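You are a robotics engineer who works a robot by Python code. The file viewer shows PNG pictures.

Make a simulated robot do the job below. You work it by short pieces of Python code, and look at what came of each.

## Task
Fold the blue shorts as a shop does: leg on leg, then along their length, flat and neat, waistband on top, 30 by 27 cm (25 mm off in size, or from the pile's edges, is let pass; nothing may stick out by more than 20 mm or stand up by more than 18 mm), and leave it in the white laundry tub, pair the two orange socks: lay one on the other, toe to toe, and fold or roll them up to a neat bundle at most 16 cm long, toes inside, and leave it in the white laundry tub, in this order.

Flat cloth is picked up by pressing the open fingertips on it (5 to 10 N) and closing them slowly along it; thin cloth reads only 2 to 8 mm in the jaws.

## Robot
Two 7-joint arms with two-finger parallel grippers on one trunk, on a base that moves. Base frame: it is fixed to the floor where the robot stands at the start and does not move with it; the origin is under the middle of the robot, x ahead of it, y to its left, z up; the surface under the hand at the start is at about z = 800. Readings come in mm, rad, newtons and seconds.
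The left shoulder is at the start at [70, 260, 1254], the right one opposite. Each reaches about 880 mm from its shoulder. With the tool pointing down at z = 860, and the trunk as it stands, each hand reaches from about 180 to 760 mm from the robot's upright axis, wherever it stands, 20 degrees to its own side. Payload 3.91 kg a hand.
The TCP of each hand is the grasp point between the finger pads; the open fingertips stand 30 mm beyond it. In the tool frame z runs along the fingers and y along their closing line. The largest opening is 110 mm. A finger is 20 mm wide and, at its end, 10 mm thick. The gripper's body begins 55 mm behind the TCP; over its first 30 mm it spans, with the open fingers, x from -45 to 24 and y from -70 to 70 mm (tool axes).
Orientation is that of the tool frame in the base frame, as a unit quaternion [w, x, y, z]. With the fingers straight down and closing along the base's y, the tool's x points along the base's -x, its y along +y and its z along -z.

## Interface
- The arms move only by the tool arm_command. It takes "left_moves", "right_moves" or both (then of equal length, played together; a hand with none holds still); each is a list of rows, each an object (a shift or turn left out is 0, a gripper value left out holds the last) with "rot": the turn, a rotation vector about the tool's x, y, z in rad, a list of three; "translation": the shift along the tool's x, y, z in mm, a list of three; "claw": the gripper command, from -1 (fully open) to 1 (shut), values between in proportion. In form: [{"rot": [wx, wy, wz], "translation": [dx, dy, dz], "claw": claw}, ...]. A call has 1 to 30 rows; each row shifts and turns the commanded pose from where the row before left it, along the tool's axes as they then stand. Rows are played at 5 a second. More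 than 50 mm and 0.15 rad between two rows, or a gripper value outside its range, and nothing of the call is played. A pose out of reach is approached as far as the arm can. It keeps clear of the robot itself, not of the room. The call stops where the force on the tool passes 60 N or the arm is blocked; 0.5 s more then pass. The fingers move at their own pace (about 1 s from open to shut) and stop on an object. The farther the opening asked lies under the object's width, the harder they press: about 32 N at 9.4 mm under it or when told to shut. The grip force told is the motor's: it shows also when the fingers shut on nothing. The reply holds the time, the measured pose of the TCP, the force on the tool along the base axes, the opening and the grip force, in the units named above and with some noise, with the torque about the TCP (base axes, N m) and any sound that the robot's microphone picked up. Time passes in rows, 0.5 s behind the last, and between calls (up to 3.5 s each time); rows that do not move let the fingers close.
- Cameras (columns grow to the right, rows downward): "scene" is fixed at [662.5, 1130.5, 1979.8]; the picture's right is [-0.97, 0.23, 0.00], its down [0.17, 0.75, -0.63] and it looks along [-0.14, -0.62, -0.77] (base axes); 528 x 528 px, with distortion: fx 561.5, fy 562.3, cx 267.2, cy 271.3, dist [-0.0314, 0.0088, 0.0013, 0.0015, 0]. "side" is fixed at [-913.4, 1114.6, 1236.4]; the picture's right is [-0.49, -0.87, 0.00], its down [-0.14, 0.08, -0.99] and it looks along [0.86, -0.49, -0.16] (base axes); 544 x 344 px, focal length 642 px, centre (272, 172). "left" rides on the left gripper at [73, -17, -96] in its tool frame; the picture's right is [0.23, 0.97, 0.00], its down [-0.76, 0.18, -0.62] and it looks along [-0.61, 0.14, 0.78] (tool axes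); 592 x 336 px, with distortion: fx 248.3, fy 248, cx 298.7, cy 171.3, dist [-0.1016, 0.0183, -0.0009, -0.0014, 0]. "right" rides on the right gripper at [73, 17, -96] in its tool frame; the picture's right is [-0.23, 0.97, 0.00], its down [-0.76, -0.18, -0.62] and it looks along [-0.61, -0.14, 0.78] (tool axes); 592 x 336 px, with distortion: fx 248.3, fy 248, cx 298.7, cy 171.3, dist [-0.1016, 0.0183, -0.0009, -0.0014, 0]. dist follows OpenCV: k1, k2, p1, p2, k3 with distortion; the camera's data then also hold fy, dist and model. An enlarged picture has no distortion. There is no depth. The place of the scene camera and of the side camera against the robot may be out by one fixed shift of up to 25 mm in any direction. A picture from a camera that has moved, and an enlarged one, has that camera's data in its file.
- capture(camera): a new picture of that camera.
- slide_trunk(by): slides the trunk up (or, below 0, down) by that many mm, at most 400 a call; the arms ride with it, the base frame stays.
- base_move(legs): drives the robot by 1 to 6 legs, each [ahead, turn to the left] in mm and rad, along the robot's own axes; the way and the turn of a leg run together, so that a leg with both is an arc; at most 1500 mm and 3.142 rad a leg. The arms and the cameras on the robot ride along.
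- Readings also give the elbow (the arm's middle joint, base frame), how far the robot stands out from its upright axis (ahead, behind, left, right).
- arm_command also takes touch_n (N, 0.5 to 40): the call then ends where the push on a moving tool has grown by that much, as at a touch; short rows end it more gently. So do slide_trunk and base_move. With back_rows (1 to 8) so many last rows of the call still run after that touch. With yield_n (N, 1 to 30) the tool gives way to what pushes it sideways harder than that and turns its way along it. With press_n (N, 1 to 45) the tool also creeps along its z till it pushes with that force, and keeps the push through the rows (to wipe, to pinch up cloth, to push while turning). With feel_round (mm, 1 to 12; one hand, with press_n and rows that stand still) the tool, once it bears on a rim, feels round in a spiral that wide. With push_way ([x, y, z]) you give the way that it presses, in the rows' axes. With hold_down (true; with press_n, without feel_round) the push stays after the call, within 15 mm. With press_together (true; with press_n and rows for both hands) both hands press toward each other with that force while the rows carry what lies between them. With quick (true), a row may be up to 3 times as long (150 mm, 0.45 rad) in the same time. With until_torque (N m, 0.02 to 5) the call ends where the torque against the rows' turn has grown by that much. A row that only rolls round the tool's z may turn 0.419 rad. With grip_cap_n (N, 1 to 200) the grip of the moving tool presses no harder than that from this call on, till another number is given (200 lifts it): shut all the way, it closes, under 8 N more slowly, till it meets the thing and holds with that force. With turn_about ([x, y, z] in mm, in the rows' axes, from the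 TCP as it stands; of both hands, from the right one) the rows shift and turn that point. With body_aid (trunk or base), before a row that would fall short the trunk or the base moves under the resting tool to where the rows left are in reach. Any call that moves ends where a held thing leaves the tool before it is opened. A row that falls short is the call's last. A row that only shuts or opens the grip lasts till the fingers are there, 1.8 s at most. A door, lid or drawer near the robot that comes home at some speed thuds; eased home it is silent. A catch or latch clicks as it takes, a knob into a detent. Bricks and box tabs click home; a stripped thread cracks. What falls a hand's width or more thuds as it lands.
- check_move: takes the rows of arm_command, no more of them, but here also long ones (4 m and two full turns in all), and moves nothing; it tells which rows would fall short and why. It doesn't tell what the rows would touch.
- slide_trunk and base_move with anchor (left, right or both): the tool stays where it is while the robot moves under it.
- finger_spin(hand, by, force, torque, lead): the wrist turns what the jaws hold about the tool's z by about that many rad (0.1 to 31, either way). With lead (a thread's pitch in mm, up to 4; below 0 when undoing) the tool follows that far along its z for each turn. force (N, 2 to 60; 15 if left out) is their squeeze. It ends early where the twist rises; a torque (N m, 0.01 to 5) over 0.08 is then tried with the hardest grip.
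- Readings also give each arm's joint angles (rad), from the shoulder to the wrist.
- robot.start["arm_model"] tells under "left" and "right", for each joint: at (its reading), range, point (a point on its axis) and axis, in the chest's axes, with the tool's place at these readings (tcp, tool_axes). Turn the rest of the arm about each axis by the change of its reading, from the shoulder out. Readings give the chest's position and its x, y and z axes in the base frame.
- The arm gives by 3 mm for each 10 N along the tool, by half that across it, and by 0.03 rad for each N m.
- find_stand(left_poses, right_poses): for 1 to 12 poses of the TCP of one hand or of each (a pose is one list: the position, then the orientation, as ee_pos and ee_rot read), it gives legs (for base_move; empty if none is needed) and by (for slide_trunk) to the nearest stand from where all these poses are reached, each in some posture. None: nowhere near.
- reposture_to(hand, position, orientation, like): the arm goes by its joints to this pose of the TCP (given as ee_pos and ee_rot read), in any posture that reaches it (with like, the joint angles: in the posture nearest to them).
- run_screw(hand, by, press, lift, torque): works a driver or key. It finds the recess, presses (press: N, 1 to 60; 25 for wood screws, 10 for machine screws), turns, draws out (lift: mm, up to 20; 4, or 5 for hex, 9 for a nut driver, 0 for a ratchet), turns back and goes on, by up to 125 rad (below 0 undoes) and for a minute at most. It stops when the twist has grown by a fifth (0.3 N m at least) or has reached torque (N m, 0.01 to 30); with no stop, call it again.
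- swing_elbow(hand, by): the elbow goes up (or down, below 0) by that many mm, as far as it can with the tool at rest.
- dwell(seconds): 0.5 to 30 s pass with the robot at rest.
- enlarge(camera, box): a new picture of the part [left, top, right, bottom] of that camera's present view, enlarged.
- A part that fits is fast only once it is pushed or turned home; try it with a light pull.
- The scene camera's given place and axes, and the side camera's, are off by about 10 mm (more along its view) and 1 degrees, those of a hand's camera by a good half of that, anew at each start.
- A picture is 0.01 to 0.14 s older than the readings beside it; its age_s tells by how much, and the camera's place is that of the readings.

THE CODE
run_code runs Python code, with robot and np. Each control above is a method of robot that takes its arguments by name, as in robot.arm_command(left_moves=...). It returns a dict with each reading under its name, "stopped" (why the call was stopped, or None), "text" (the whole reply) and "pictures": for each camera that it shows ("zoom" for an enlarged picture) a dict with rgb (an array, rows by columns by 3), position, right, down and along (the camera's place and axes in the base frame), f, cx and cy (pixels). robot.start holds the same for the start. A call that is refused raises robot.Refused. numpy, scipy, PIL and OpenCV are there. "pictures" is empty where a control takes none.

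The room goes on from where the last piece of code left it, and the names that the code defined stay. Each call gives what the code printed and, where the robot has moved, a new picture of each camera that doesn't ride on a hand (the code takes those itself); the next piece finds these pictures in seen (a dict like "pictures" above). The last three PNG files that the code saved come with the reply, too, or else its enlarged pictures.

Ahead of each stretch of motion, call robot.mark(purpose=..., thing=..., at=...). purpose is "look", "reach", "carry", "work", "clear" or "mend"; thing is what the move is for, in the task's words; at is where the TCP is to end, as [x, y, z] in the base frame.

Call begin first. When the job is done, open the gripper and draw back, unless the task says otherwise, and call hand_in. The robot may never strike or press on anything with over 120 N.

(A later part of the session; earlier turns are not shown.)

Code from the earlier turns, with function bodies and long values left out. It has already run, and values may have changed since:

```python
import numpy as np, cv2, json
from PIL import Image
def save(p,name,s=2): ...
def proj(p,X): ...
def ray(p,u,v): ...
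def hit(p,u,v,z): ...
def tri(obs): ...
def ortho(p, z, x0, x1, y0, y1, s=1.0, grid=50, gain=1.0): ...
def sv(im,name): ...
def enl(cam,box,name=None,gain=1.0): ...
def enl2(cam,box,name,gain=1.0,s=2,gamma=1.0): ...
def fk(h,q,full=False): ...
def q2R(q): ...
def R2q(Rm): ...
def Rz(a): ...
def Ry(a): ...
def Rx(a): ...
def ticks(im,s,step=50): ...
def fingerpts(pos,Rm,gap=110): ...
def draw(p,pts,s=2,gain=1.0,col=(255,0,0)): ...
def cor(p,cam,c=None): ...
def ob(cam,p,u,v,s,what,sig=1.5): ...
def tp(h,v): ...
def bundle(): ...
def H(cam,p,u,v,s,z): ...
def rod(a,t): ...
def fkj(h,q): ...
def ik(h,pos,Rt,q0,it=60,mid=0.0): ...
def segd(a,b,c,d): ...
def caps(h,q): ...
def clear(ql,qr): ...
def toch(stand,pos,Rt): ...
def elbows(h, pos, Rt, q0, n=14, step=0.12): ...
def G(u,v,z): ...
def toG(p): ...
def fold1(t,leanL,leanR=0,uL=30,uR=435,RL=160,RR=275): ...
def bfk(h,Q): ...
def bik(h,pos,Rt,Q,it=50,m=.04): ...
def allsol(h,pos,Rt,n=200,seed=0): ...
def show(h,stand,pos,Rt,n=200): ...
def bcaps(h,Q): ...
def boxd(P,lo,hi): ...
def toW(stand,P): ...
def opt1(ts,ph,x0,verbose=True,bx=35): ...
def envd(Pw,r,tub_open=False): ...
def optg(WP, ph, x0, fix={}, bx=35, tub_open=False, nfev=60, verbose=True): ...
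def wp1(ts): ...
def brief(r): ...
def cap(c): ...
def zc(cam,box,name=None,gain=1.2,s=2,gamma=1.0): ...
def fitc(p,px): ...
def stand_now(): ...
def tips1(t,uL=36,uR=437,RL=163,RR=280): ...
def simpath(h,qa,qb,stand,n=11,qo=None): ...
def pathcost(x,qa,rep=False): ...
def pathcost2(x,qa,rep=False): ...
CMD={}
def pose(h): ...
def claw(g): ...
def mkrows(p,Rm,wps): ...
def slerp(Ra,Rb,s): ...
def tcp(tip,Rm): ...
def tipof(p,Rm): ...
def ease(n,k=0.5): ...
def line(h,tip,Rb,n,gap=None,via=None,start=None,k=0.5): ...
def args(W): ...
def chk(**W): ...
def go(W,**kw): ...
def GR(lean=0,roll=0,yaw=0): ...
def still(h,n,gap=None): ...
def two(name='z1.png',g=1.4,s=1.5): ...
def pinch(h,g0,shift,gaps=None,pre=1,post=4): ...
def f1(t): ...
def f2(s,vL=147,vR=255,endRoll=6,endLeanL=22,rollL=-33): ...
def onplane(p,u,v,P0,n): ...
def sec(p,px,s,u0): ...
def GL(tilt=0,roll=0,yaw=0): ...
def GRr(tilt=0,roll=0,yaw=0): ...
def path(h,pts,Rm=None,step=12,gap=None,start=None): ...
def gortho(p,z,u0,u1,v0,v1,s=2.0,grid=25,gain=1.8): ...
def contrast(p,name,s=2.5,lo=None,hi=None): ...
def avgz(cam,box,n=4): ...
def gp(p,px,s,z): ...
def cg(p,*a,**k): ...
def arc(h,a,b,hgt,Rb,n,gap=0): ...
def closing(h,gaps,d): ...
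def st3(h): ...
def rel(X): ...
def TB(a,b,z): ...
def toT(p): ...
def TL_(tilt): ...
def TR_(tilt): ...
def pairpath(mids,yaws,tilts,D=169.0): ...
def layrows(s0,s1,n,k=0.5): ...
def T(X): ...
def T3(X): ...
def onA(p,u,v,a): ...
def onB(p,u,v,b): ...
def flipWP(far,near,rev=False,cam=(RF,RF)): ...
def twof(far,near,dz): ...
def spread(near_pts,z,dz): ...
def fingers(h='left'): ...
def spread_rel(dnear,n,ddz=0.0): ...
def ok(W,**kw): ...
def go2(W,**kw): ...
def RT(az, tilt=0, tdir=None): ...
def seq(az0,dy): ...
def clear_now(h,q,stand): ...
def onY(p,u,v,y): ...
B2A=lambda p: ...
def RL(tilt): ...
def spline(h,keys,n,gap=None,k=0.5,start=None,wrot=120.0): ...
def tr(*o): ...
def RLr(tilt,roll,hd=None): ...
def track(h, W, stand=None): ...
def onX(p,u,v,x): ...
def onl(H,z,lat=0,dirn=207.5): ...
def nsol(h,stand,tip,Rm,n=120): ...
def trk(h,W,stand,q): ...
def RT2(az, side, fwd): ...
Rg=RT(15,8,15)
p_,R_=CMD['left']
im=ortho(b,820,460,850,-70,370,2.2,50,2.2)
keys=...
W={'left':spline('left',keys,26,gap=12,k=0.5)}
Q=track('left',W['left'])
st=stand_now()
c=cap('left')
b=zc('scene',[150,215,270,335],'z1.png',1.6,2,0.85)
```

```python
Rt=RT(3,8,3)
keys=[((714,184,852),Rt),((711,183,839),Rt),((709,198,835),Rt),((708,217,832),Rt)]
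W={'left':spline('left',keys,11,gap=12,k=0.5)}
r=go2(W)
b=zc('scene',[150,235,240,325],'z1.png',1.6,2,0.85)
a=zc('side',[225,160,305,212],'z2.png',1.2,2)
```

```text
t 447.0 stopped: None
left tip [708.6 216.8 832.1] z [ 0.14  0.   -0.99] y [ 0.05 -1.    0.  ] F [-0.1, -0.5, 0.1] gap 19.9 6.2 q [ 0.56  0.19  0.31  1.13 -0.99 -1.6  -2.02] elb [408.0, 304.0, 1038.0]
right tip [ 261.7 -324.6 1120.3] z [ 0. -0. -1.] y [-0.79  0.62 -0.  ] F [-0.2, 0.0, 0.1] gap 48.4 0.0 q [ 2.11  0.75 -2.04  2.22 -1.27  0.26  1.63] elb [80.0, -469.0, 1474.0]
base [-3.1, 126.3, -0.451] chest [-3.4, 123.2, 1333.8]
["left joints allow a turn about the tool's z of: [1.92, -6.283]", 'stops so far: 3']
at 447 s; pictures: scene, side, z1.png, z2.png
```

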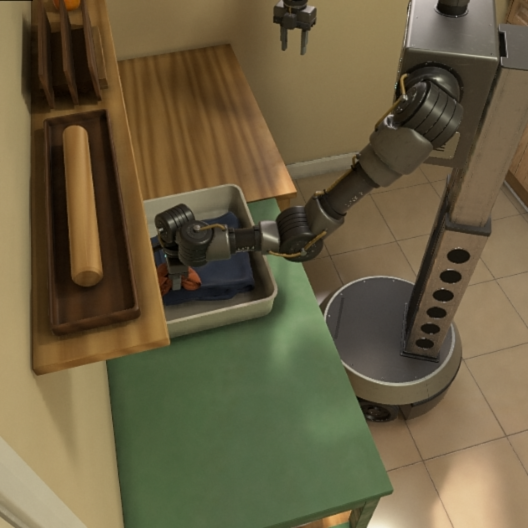

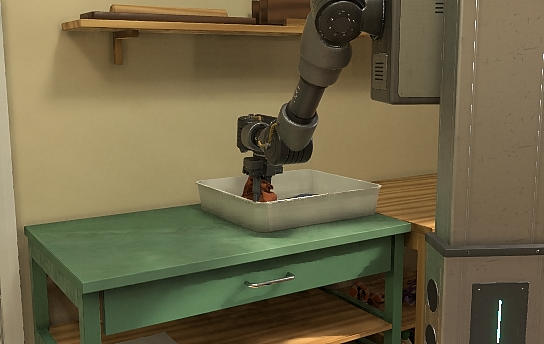

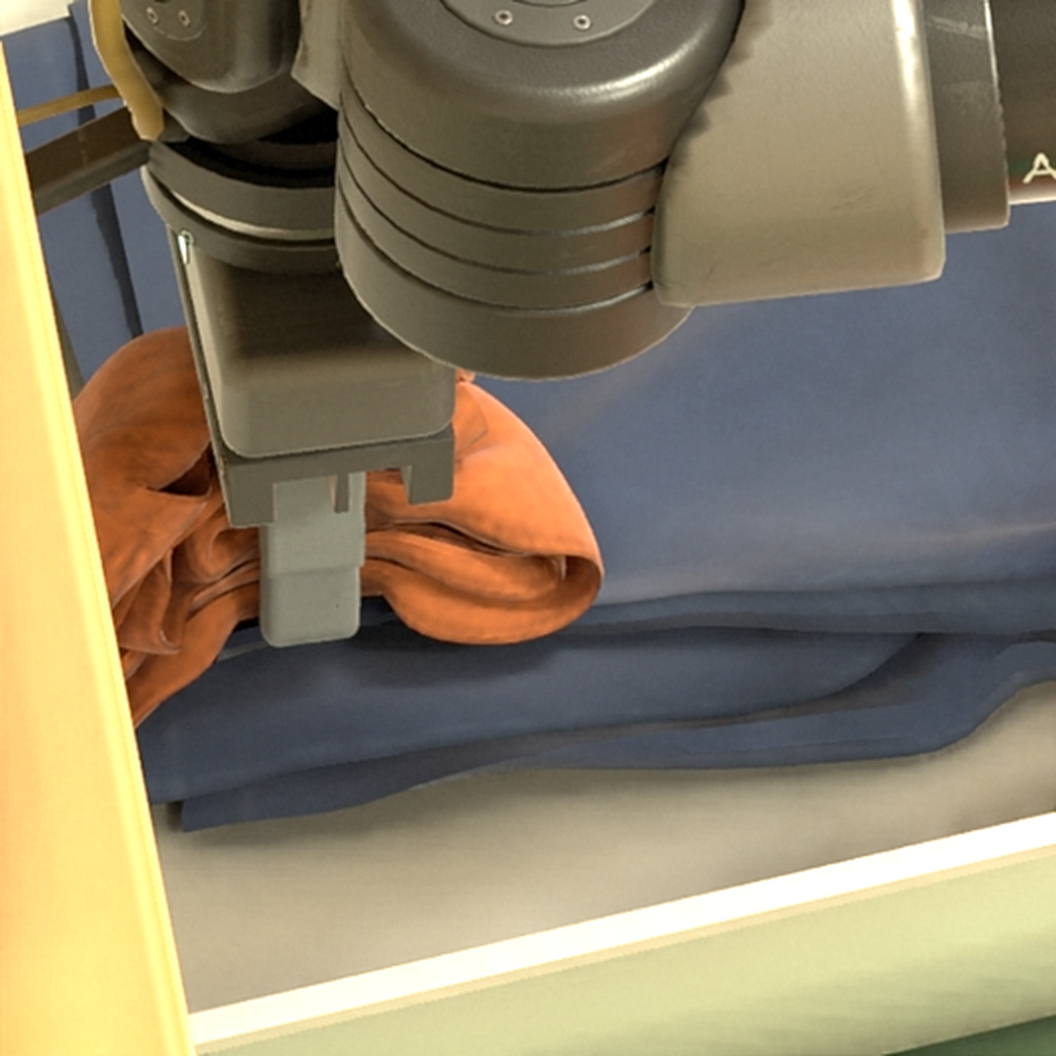

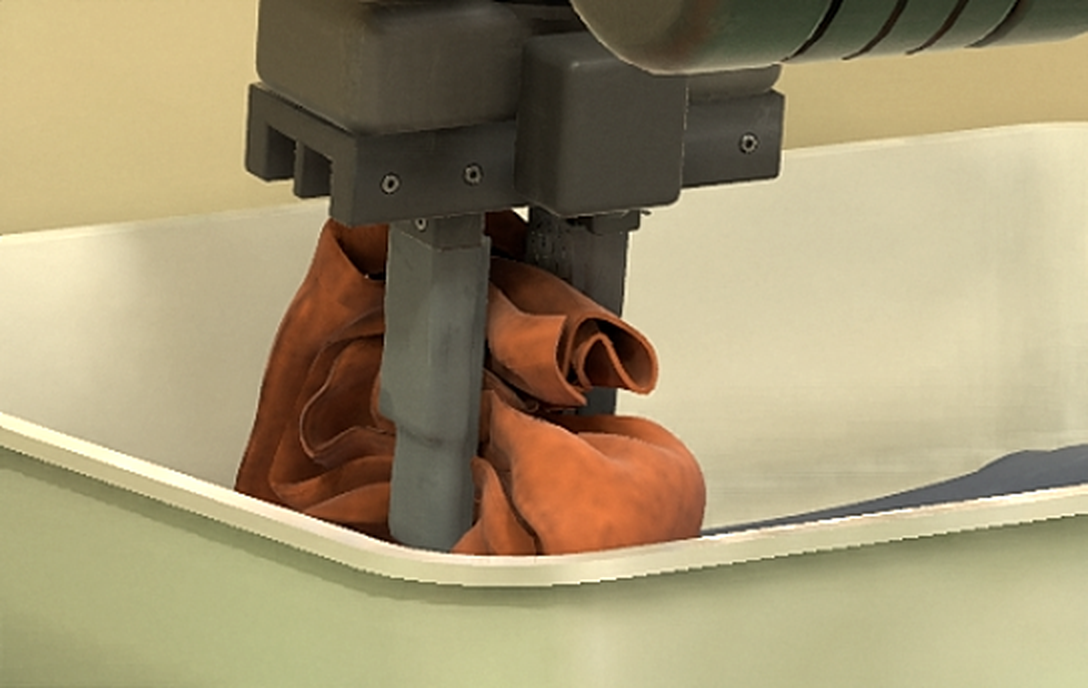

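```python
robot.mark(purpose='clear',thing='orange sock bundle: let go in the tub',at=[704,215,940])
gaps=[12,26,33,40,48,56,65,75,85,96,108]
W={'left':[(tcp((708,215.5,829.5),Rt),Rt,g) for g in gaps]}
r=go2(W,grip_cap_n=200)
b=zc('scene',[150,235,240,325],'z1.png',1.6,2,0.85)
a=zc('side',[225,160,305,212],'z2.png',1.2,2)
c=cap('left'); save(np.clip(255*(c['rgb']/255.)**0.8*1.5,0,255).astype(np.uint8),'z3.png',2)
```

```text
t 449.6 stopped: None
left tip [708.5 214.7 829.7] z [ 0.14  0.01 -0.99] y [ 0.05 -1.   -0.  ] F [-0.3, 0.0, 0.4] gap 108.0 0.0 q [ 0.57  0.2   0.29  1.12 -0.98 -1.59 -2.02] elb [409.0, 305.0, 1039.0]
right tip [ 261.6 -324.8 1120.3] z [ 0. -0. -1.] y [-0.79  0.62 -0.  ] F [0.1, -0.1, 0.0] gap 48.4 0.0 q [ 2.11  0.75 -2.04  2.22 -1.27  0.26  1.63] elb [80.0, -469.0, 1474.0]
base [-3.1, 126.3, -0.451] chest [-3.4, 123.0, 1333.8]
["left joints allow a turn about the tool's z of: [2.094, -6.283]", 'stops so far: 3']
at 450 s; pictures: scene, side, z1.png, z2.png, z3.png
```

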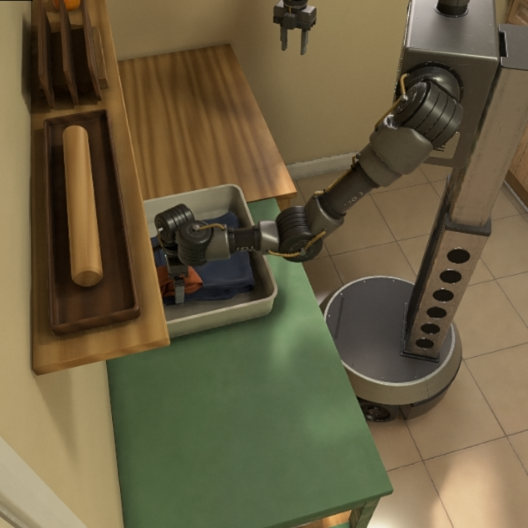

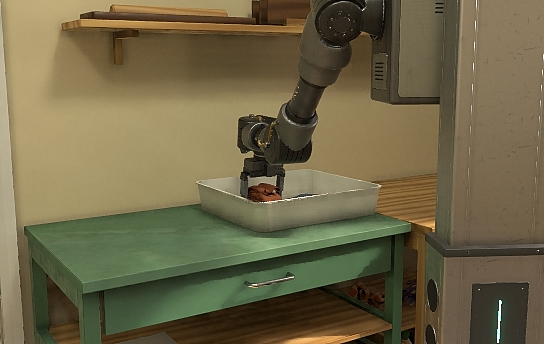

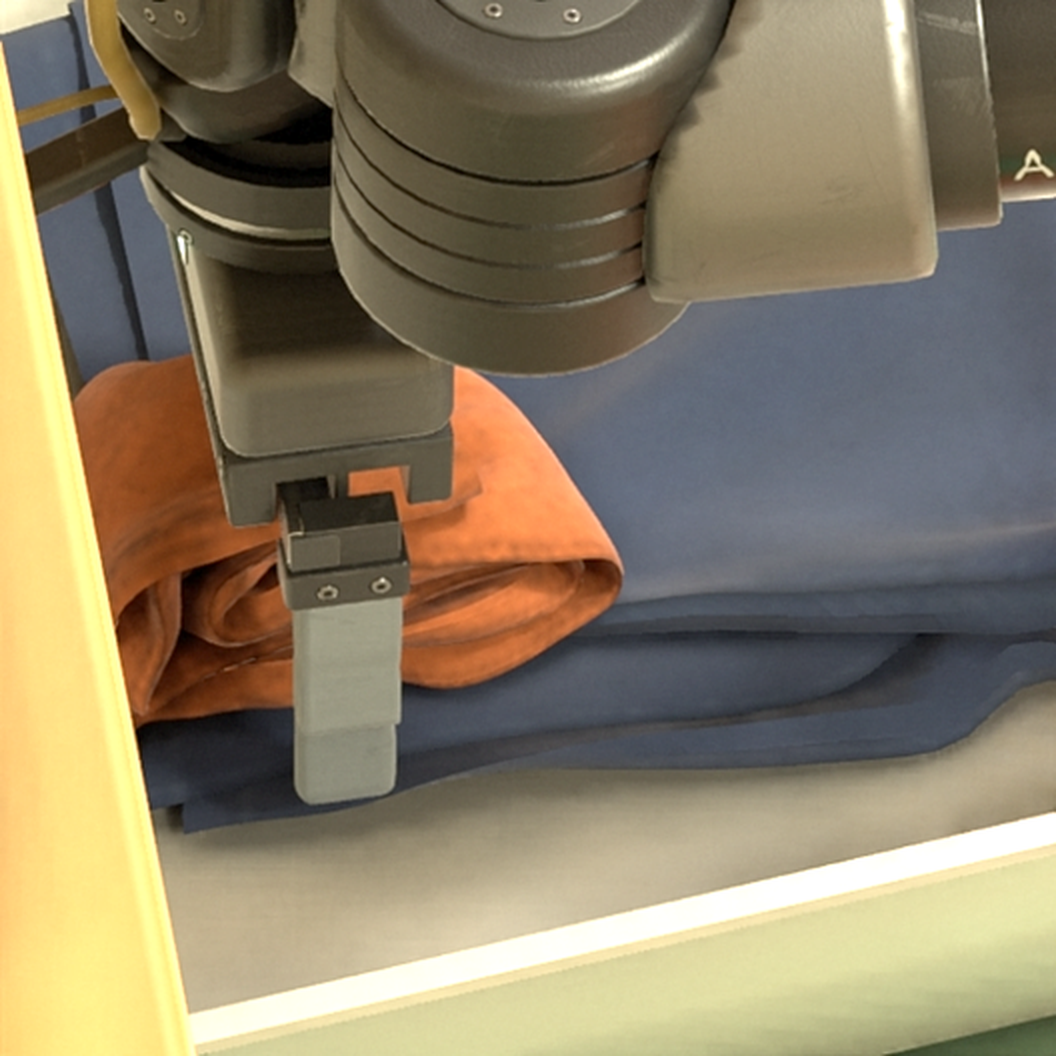

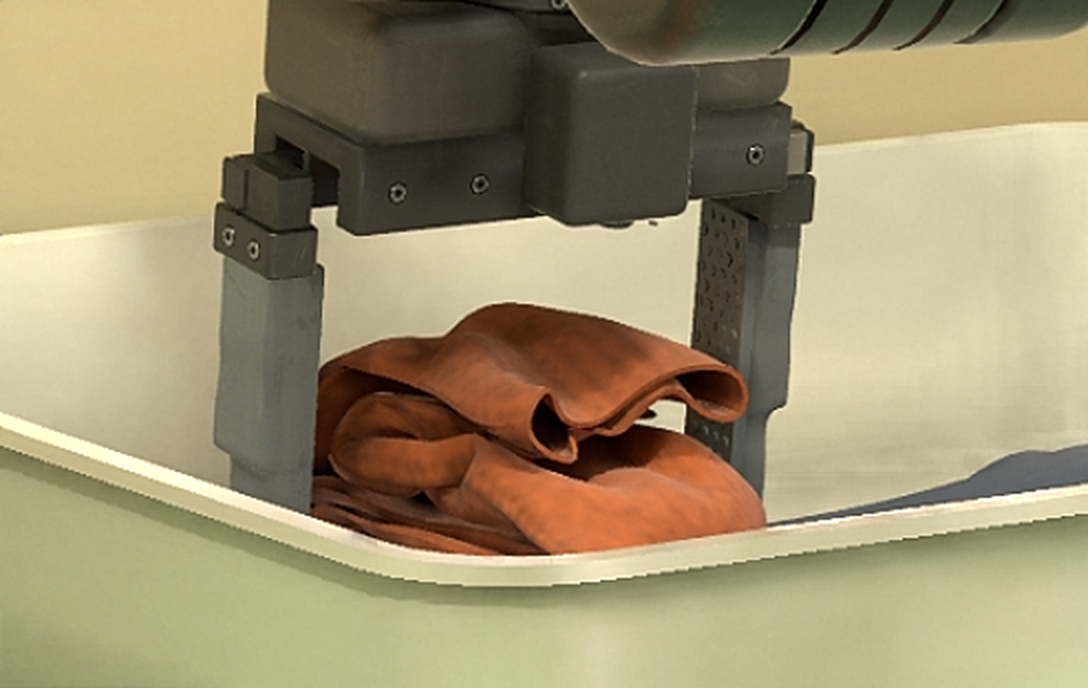

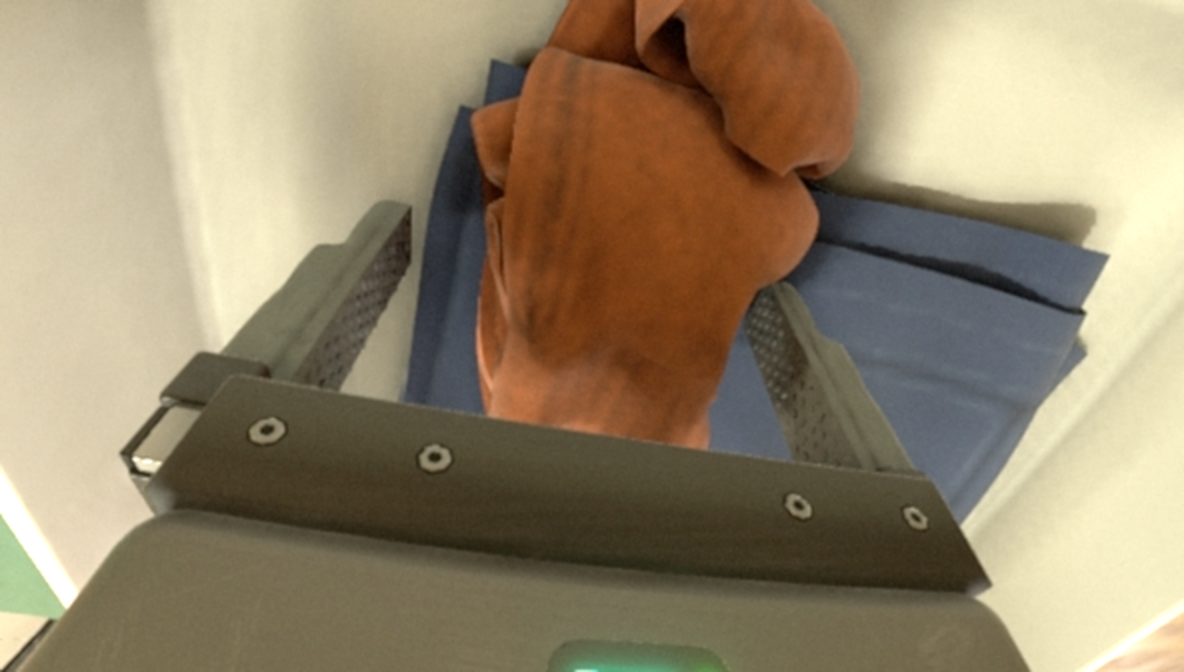

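```python
W={'left':spline('left',[((710,215,870),Rt),((735,215,925),RT(3,6,3))],8,gap=108,k=0.5)}
r=go2(W)
b=zc('scene',[140,235,230,325],'z1.png',1.6,2,0.85)
a=zc('side',[220,160,300,212],'z2.png',1.2,2)
c=cap('left'); save(np.clip(255*(c['rgb']/255.)**0.8*1.5,0,255).astype(np.uint8),'z3.png',2)
```

```text
t 451.9 stopped: None
left tip [735.4 214.6 925.9] z [ 0.1   0.   -0.99] y [ 0.05 -1.    0.  ] F [-0.2, 0.2, 0.3] gap 108.0 0.1 q [ 0.75  0.09  0.56  1.16 -1.05 -1.93 -2.13] elb [443.0, 255.0, 1078.0]
right tip [ 261.7 -324.9 1120.2] z [ 0. -0. -1.] y [-0.79  0.62 -0.  ] F [-0.2, -0.1, -0.2] gap 48.4 0.0 q [ 2.11  0.75 -2.04  2.22 -1.27  0.26  1.63] elb [80.0, -469.0, 1474.0]
base [-3.1, 126.3, -0.449] chest [-3.3, 122.9, 1333.8]
["left joints allow a turn about the tool's z of: [1.222, -2.094]", 'stops so far: 3']
at 452 s; pictures: scene, side, z1.png, z2.png, z3.png
```

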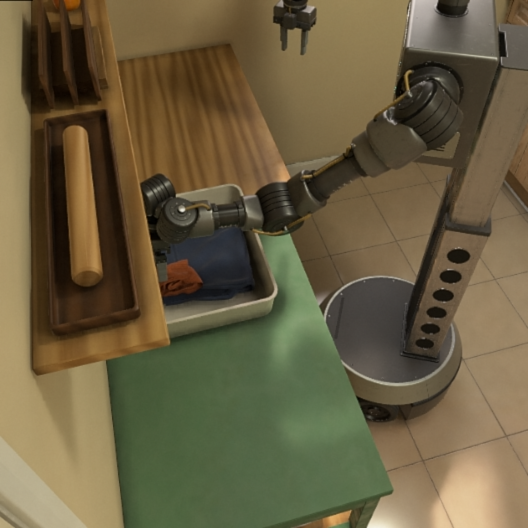

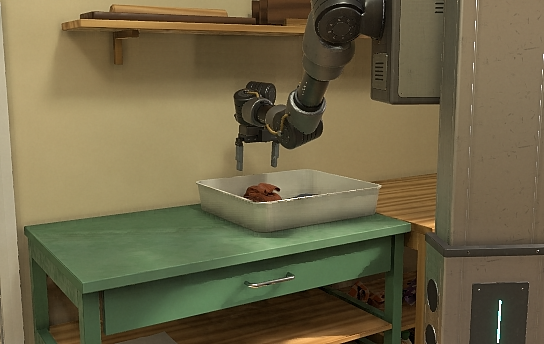

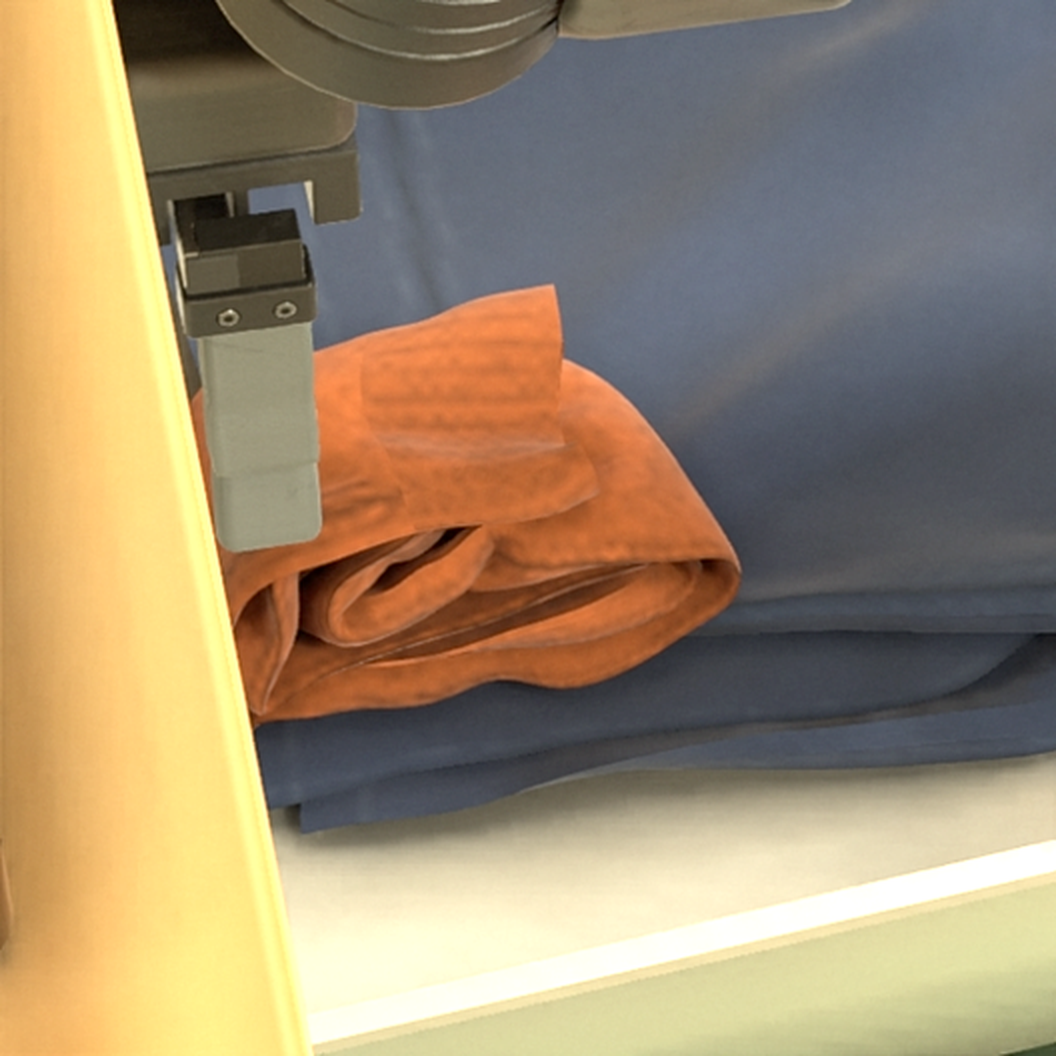

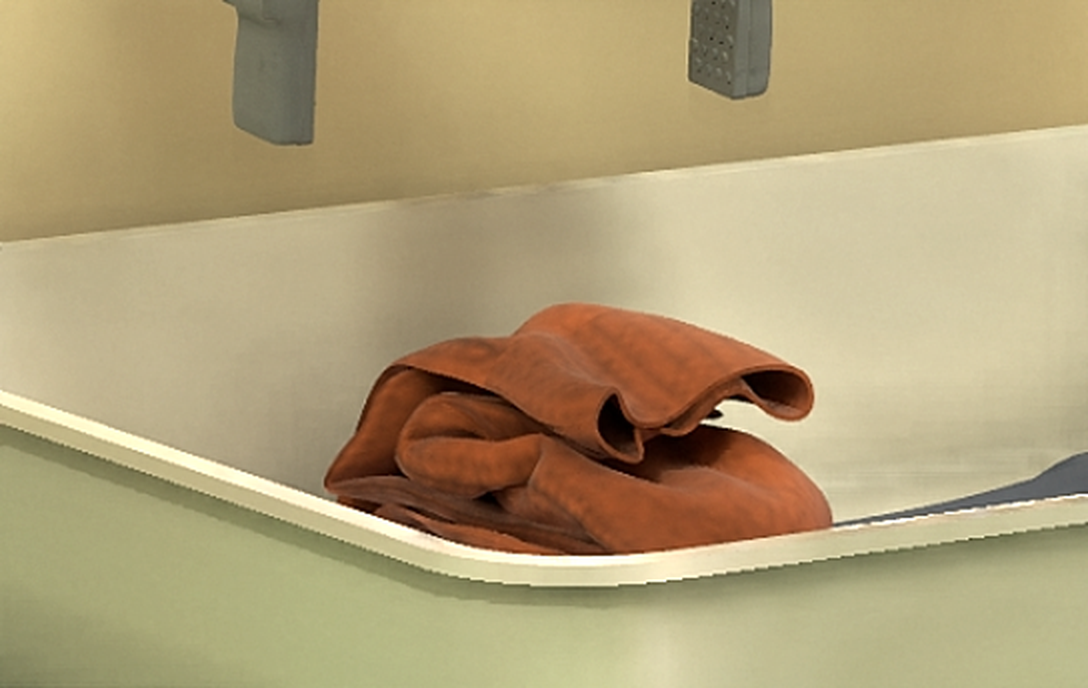

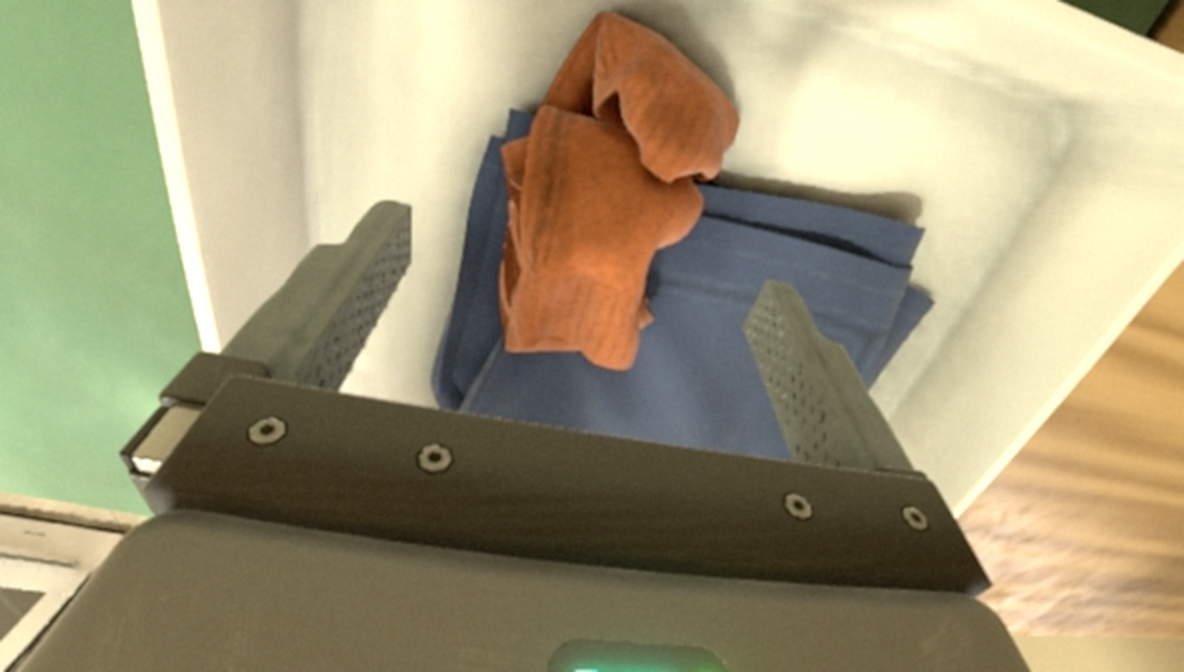

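```python
z=zc('left',[230,0,400,110],'z1.png',1.5,2,0.8)
im=ortho(c,830,620,860,120,300,4.0,20,1.7); Image.fromarray(im).save('z2.png')
print(c['position'])
# the previous hand picture (hand at the release pose), rebuilt from the logged pose
import copy
pn,Rn=pose('left'); pp=tcp((708.5,214.7,829.7),Rt)
T=Rt@Rn.T
c0=dict(c); c0['position']=pp+T@(c['position']-pn)
for k in ('right','down','along'): c0[k]=T@np.array(c[k])
for name,u0,u1 in (('cuff corner near',(783,176),(668,183)),('cuff notch',(803,178),(698,178)),('cuff rim left',(683,15),(617,95)),('cuff left tip',(640,52),(597,115)),('right edge',(858,110),(739,122)),('B corner',(550,46),(548,106)),('B bulge',(820,218),(703,207)),('hem',(492,60),(511,109)),('rim mid',(725,135),(641,158))):
    print(name,tr((c0,*u0),(c,*u1)))
```

```text
[ 793.50287273  235.2531597  1063.56278548]
cuff corner near (array([752., 187., 865.]), [0.0, 0.0])
cuff notch (array([751., 165., 831.]), [0.5, 0.5])
cuff rim left (array([776., 214., 844.]), [0.0, 0.0])
cuff left tip (array([766., 220., 841.]), [0.6, 0.6])
right edge (array([776., 147., 806.]), [3.2, 3.2])
B corner (array([762., 241., 826.]), [0.5, 0.5])
B bulge (array([743., 164., 847.]), [0.5, 0.5])
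hem (array([754., 258., 809.]), [0.0, 0.0])
rim mid (array([756., 198., 850.]), [0.3, 0.3])
at 452 s; pictures: z1.png, z2.png
```

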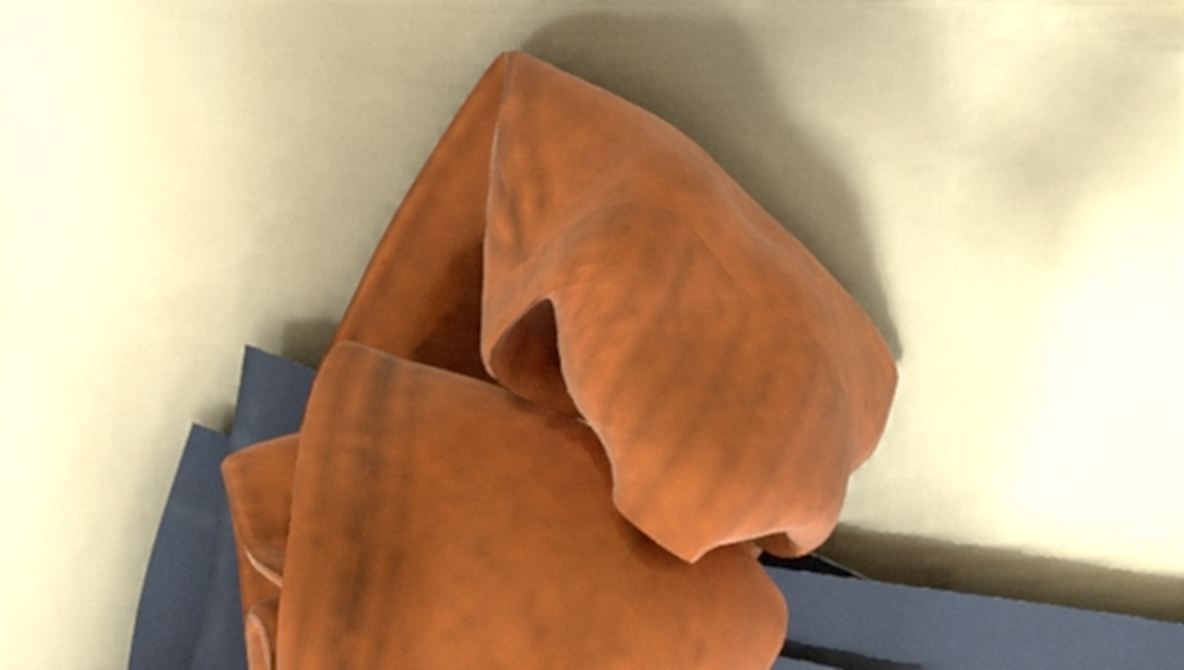

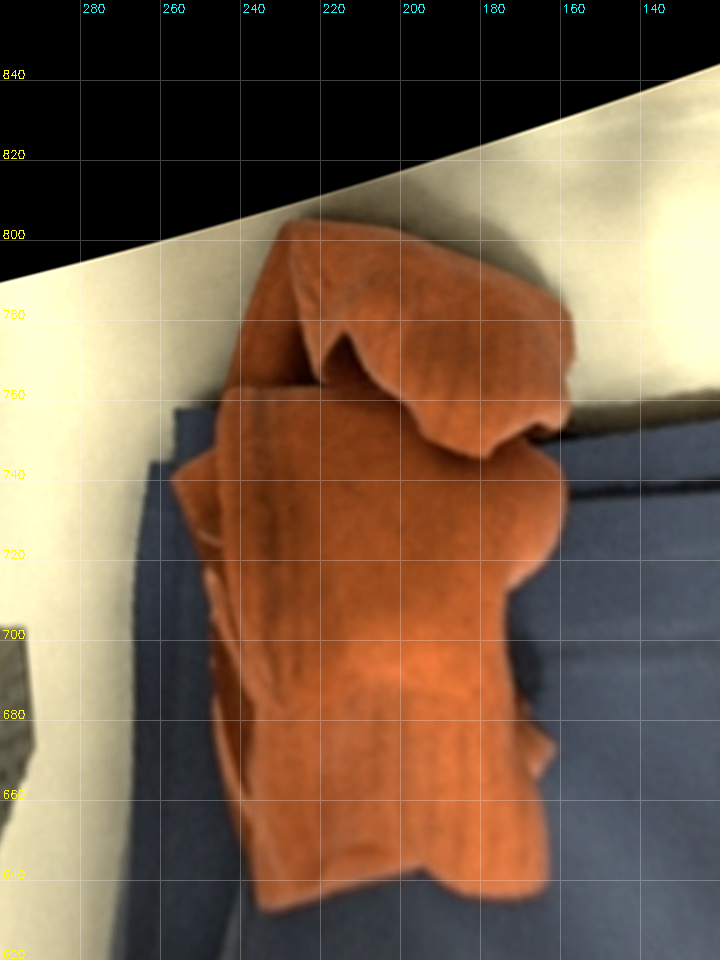

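```python
robot.mark(purpose='mend',thing='outer cuff of the sock bundle that slid open: lay it back over',at=[770,191,860])
Rk=RT(-2,11,-2)
W={'left':spline('left',[((768,195,895),RT(0,9,0)),((774,191,860),Rk),((775,191,831),Rk)],10,gap=84,k=0.5)}
r=go2(W)
z=cap('left'); save(np.clip(255*(z['rgb']/255.)**0.8*1.5,0,255).astype(np.uint8),'z3.png',2)
a=zc('side',[220,160,300,212],'z2.png',1.2,2)
print(fingers())
for name,u0,u1 in (): pass
```

```text
t 454.3 stopped: None
left tip [774.9 190.5 830.6] z [ 0.19 -0.01 -0.98] y [-0.03 -1.    0.  ] F [0.0, 0.1, 0.4] gap 83.9 0.1 q [ 0.77  0.3  -0.03  0.76 -0.75 -1.29 -2.15] elb [466.0, 307.0, 1095.0]
right tip [ 261.6 -324.8 1120.3] z [ 0. -0. -1.] y [-0.79  0.62 -0.  ] F [-0.2, -0.2, -0.2] gap 48.4 0.1 q [ 2.11  0.75 -2.04  2.22 -1.27  0.26  1.63] elb [80.0, -469.0, 1474.0]
base [-3.1, 126.3, -0.449] chest [-3.4, 123.0, 1333.8]
["left joints allow a turn about the tool's z of: [2.618, -6.283]", 'stops so far: 3']
(array([773.24448099, 143.56331155, 830.65723906]), array([776.45616459, 237.40833881, 830.58012714]))
at 455 s; pictures: scene, side, z3.png, z2.png
```

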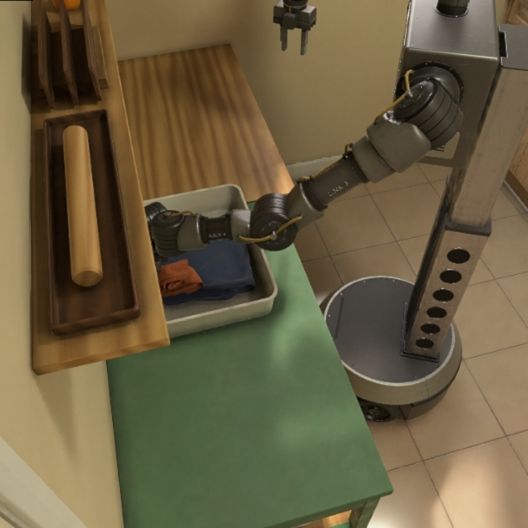

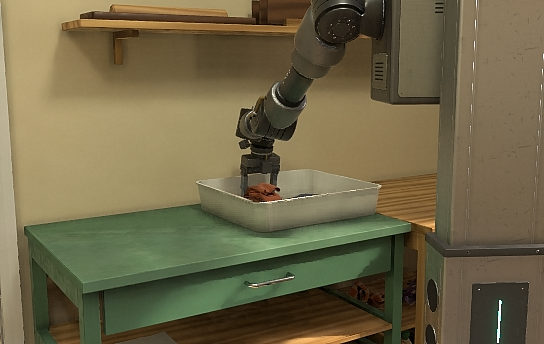

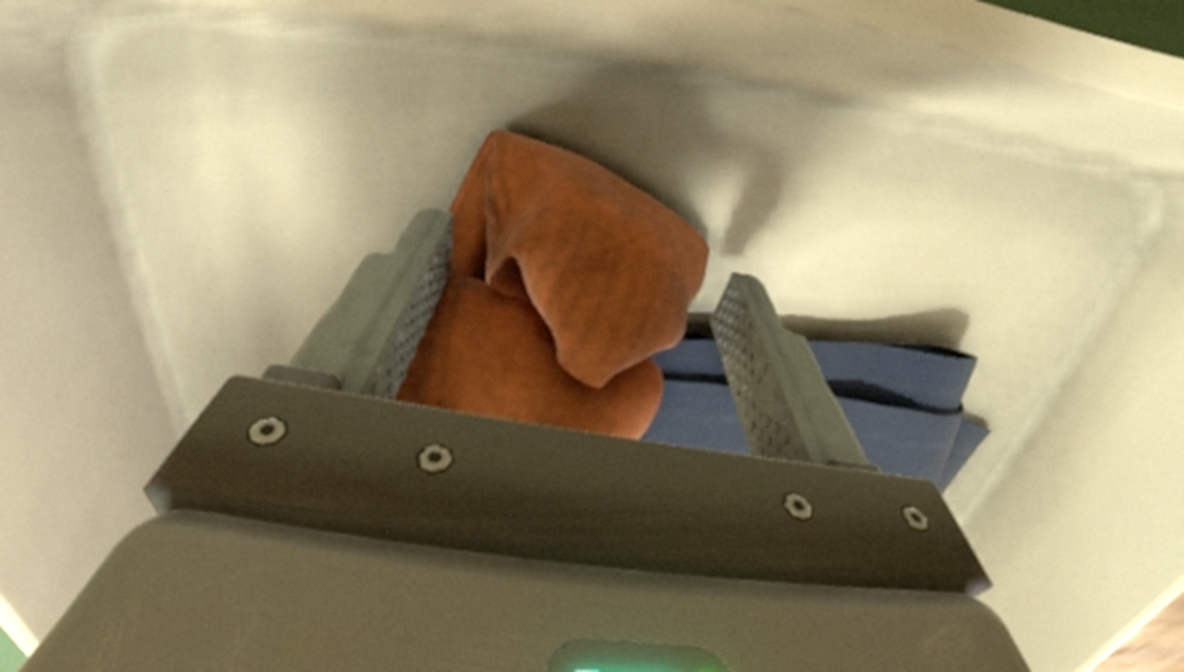

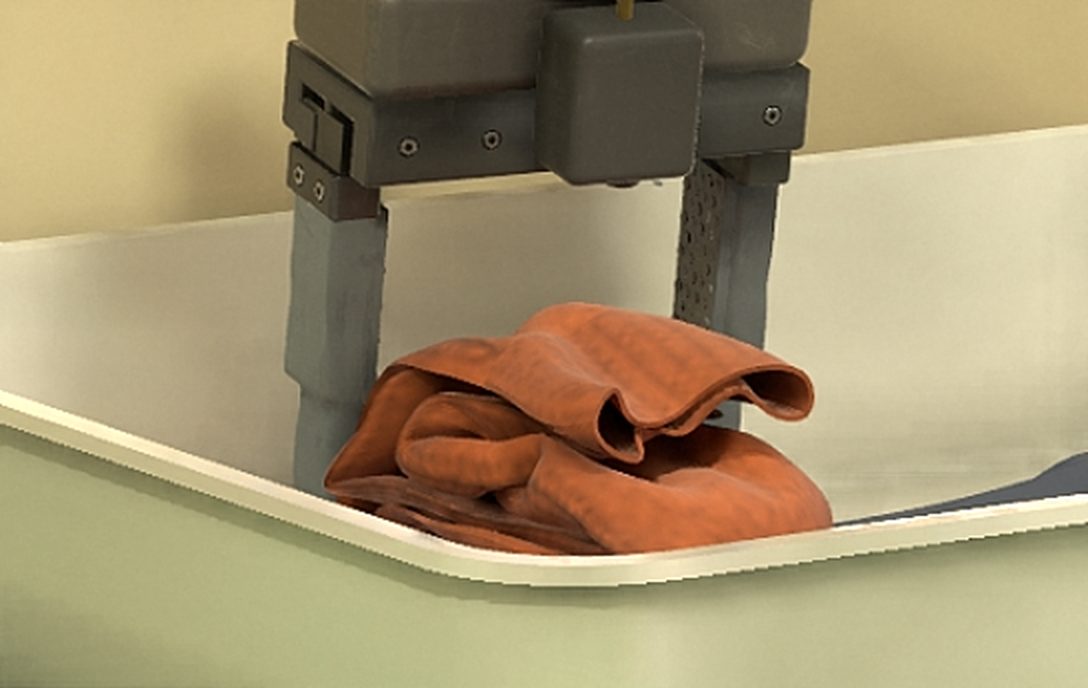

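```python
for name,u0,u1 in (('cuff corner near',(598,387),(668,183)),('rim mid',(556,358),(641,158)),('rim peak',(515,256),(617,95)),('cuff left tip',(487,280),(597,115)),('notch',(655,353),(698,178)),('loop outer corner',(497,131),(606,13)),('right edge',(708,250),(739,122)),('B corner',(470,278),(548,106)),('B bulge',(664,385),(703,207))):
    print(name,tr((z,*u0),(c,*u1)))
```

```text
cuff corner near (array([752., 186., 862.]), [0.2, 0.2])
rim mid (array([758., 199., 859.]), [0.4, 0.4])
rim peak (array([776., 214., 838.]), [0.1, 0.1])
cuff left tip (array([766., 220., 836.]), [1.0, 1.0])
notch (array([753., 168., 840.]), [0.5, 0.5])
loop outer corner (array([805., 226., 810.]), [0.2, 0.2])
right edge (array([779., 148., 804.]), [0.2, 0.2])
B corner (array([758., 236., 808.]), [5.9, 5.9])
B bulge (array([741., 161., 838.]), [0.2, 0.2])
at 455 s; pictures: none, as the robot has not moved
```

```python
gaps=[84,74,62,50,38,26,16,8,0,0]
W={'left':[(tcp((772,191+(84-g)*0.04,824.5),Rk),Rk,g) for g in gaps]}
W['left']+=spline('left',[((770,197,850),RT(-1,14,-1)),((756,200,878),RT(0,20,0))],6,gap=0,start=W['left'][-1][:2],k=0.5)
r=go2(W)
z=cap('left'); save(np.clip(255*(z['rgb']/255.)**0.8*1.5,0,255).astype(np.uint8),'z3.png',2)
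a=zc('side',[220,155,300,207],'z2.png',1.2,2)
b=zc('scene',[140,235,230,325],'z1.png',1.6,2,0.85)
```

```text
t 460.3 stopped: None
left tip [756.3 199.7 878.4] z [ 0.33  0.   -0.94] y [ 0. -1. -0.] F [-0.1, 0.1, 0.1] gap 5.5 27.1 q [ 0.6   0.27  0.1   1.21 -0.93 -1.47 -1.96] elb [426.0, 323.0, 1052.0]
right tip [ 261.6 -324.9 1120.3] z [ 0. -0. -1.] y [-0.79  0.62 -0.  ] F [0.0, -0.3, 0.0] gap 48.4 0.1 q [ 2.11  0.75 -2.04  2.22 -1.27  0.26  1.63] elb [80.0, -469.0, 1474.0]
base [-3.1, 126.3, -0.451] chest [-3.5, 123.0, 1333.8]
["left joints allow a turn about the tool's z of: [2.793, -6.283]", 'stops so far: 3']
at 461 s; pictures: scene, side, z3.png, z2.png, z1.png
```

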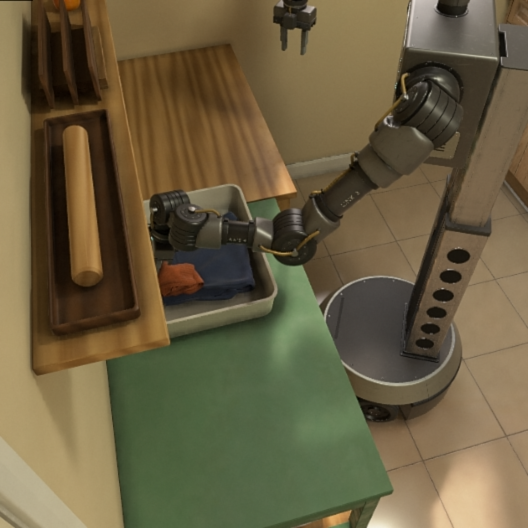

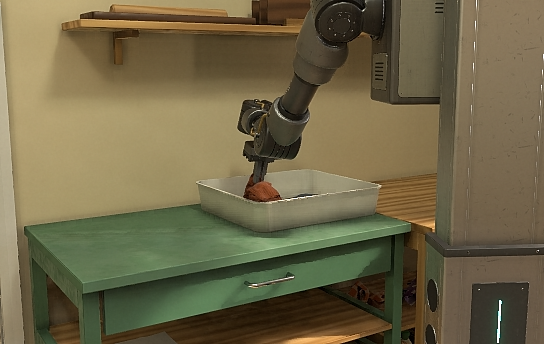

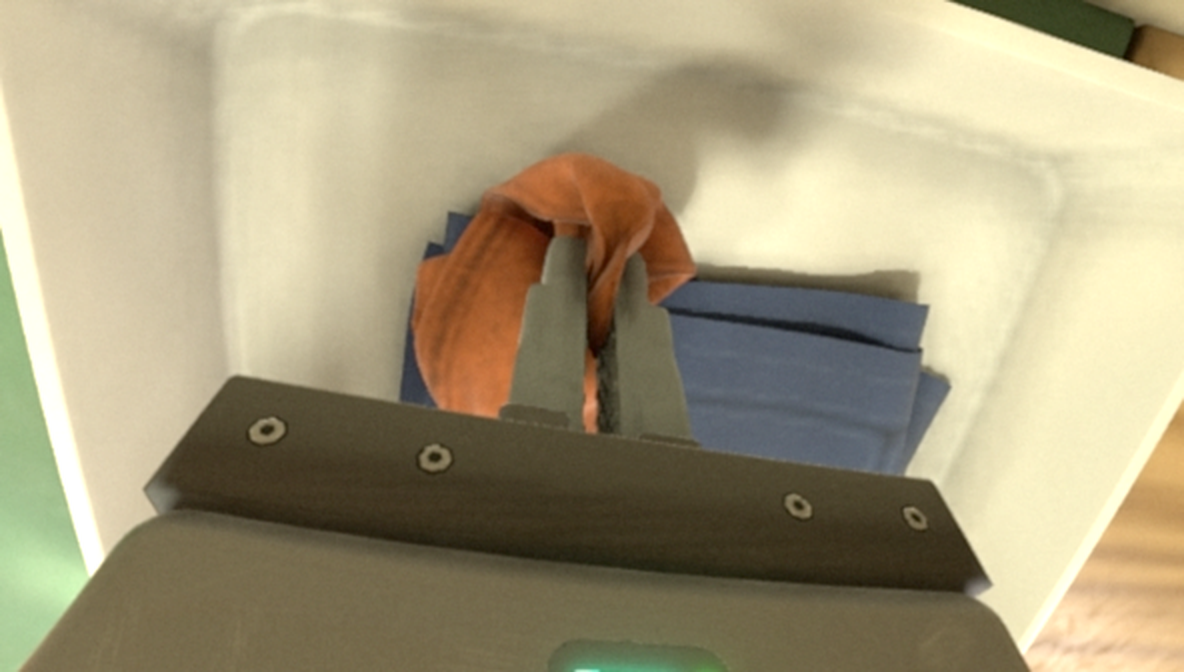

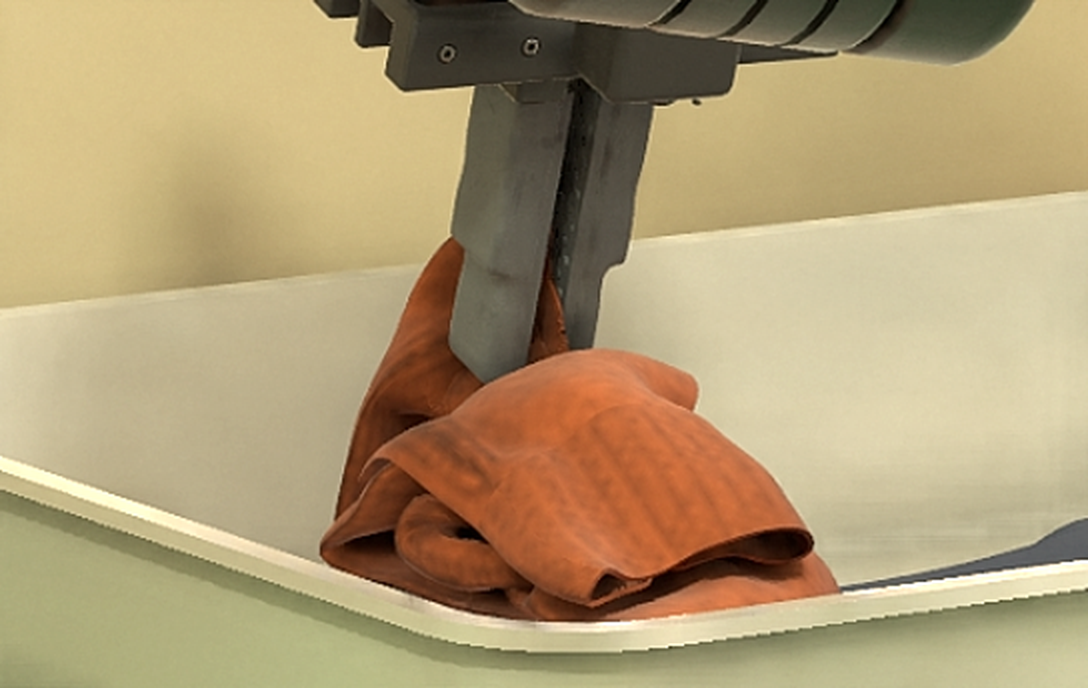

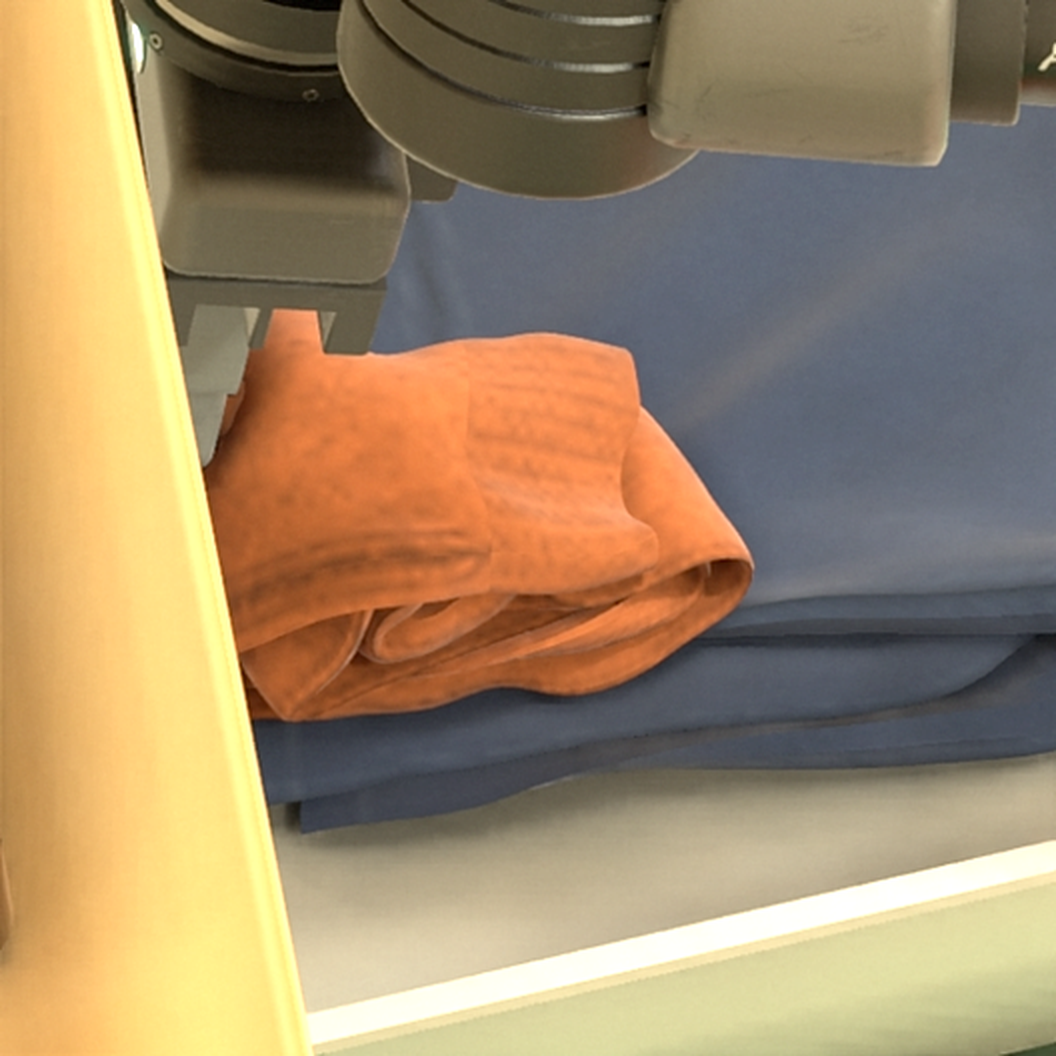

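```python
W={'left':spline('left',[((740,203,887),RT(1,30,1)),((720,206,884),RT(2,41,2))],7,gap=0,k=0.5)}
Q=track('left',W['left']); print(np.round(Q[-1],2))
r=go2(W)
z=cap('left'); save(np.clip(255*(z['rgb']/255.)**0.8*1.5,0,255).astype(np.uint8),'z3.png',2)
a=zc('side',[220,155,300,207],'z2.png',1.2,2)
b=zc('scene',[140,235,230,325],'z1.png',1.6,2,0.85)
```

```text
[ 0.39  0.6  -0.5   1.66 -0.41 -1.28 -1.73]
t 462.5 stopped: None
left tip [720.6 205.6 885.1] z [ 0.65  0.02 -0.76] y [ 0.04 -1.   -0.  ] F [0.0, 0.1, 0.5] gap 5.5 27.4 q [ 0.39  0.59 -0.48  1.66 -0.41 -1.29 -1.75] elb [390.0, 443.0, 1045.0]
right tip [ 261.5 -324.5 1120.4] z [ 0. -0. -1.] y [-0.79  0.62 -0.  ] F [-0.3, 0.1, -0.1] gap 48.4 0.0 q [ 2.11  0.75 -2.04  2.22 -1.27  0.26  1.63] elb [80.0, -469.0, 1473.0]
base [-3.1, 126.3, -0.451] chest [-3.6, 123.4, 1333.1]
["left joints allow a turn about the tool's z of: [2.967, -3.665]", 'stops so far: 3']
at 466 s; pictures: scene, side, z3.png, z2.png, z1.png
```

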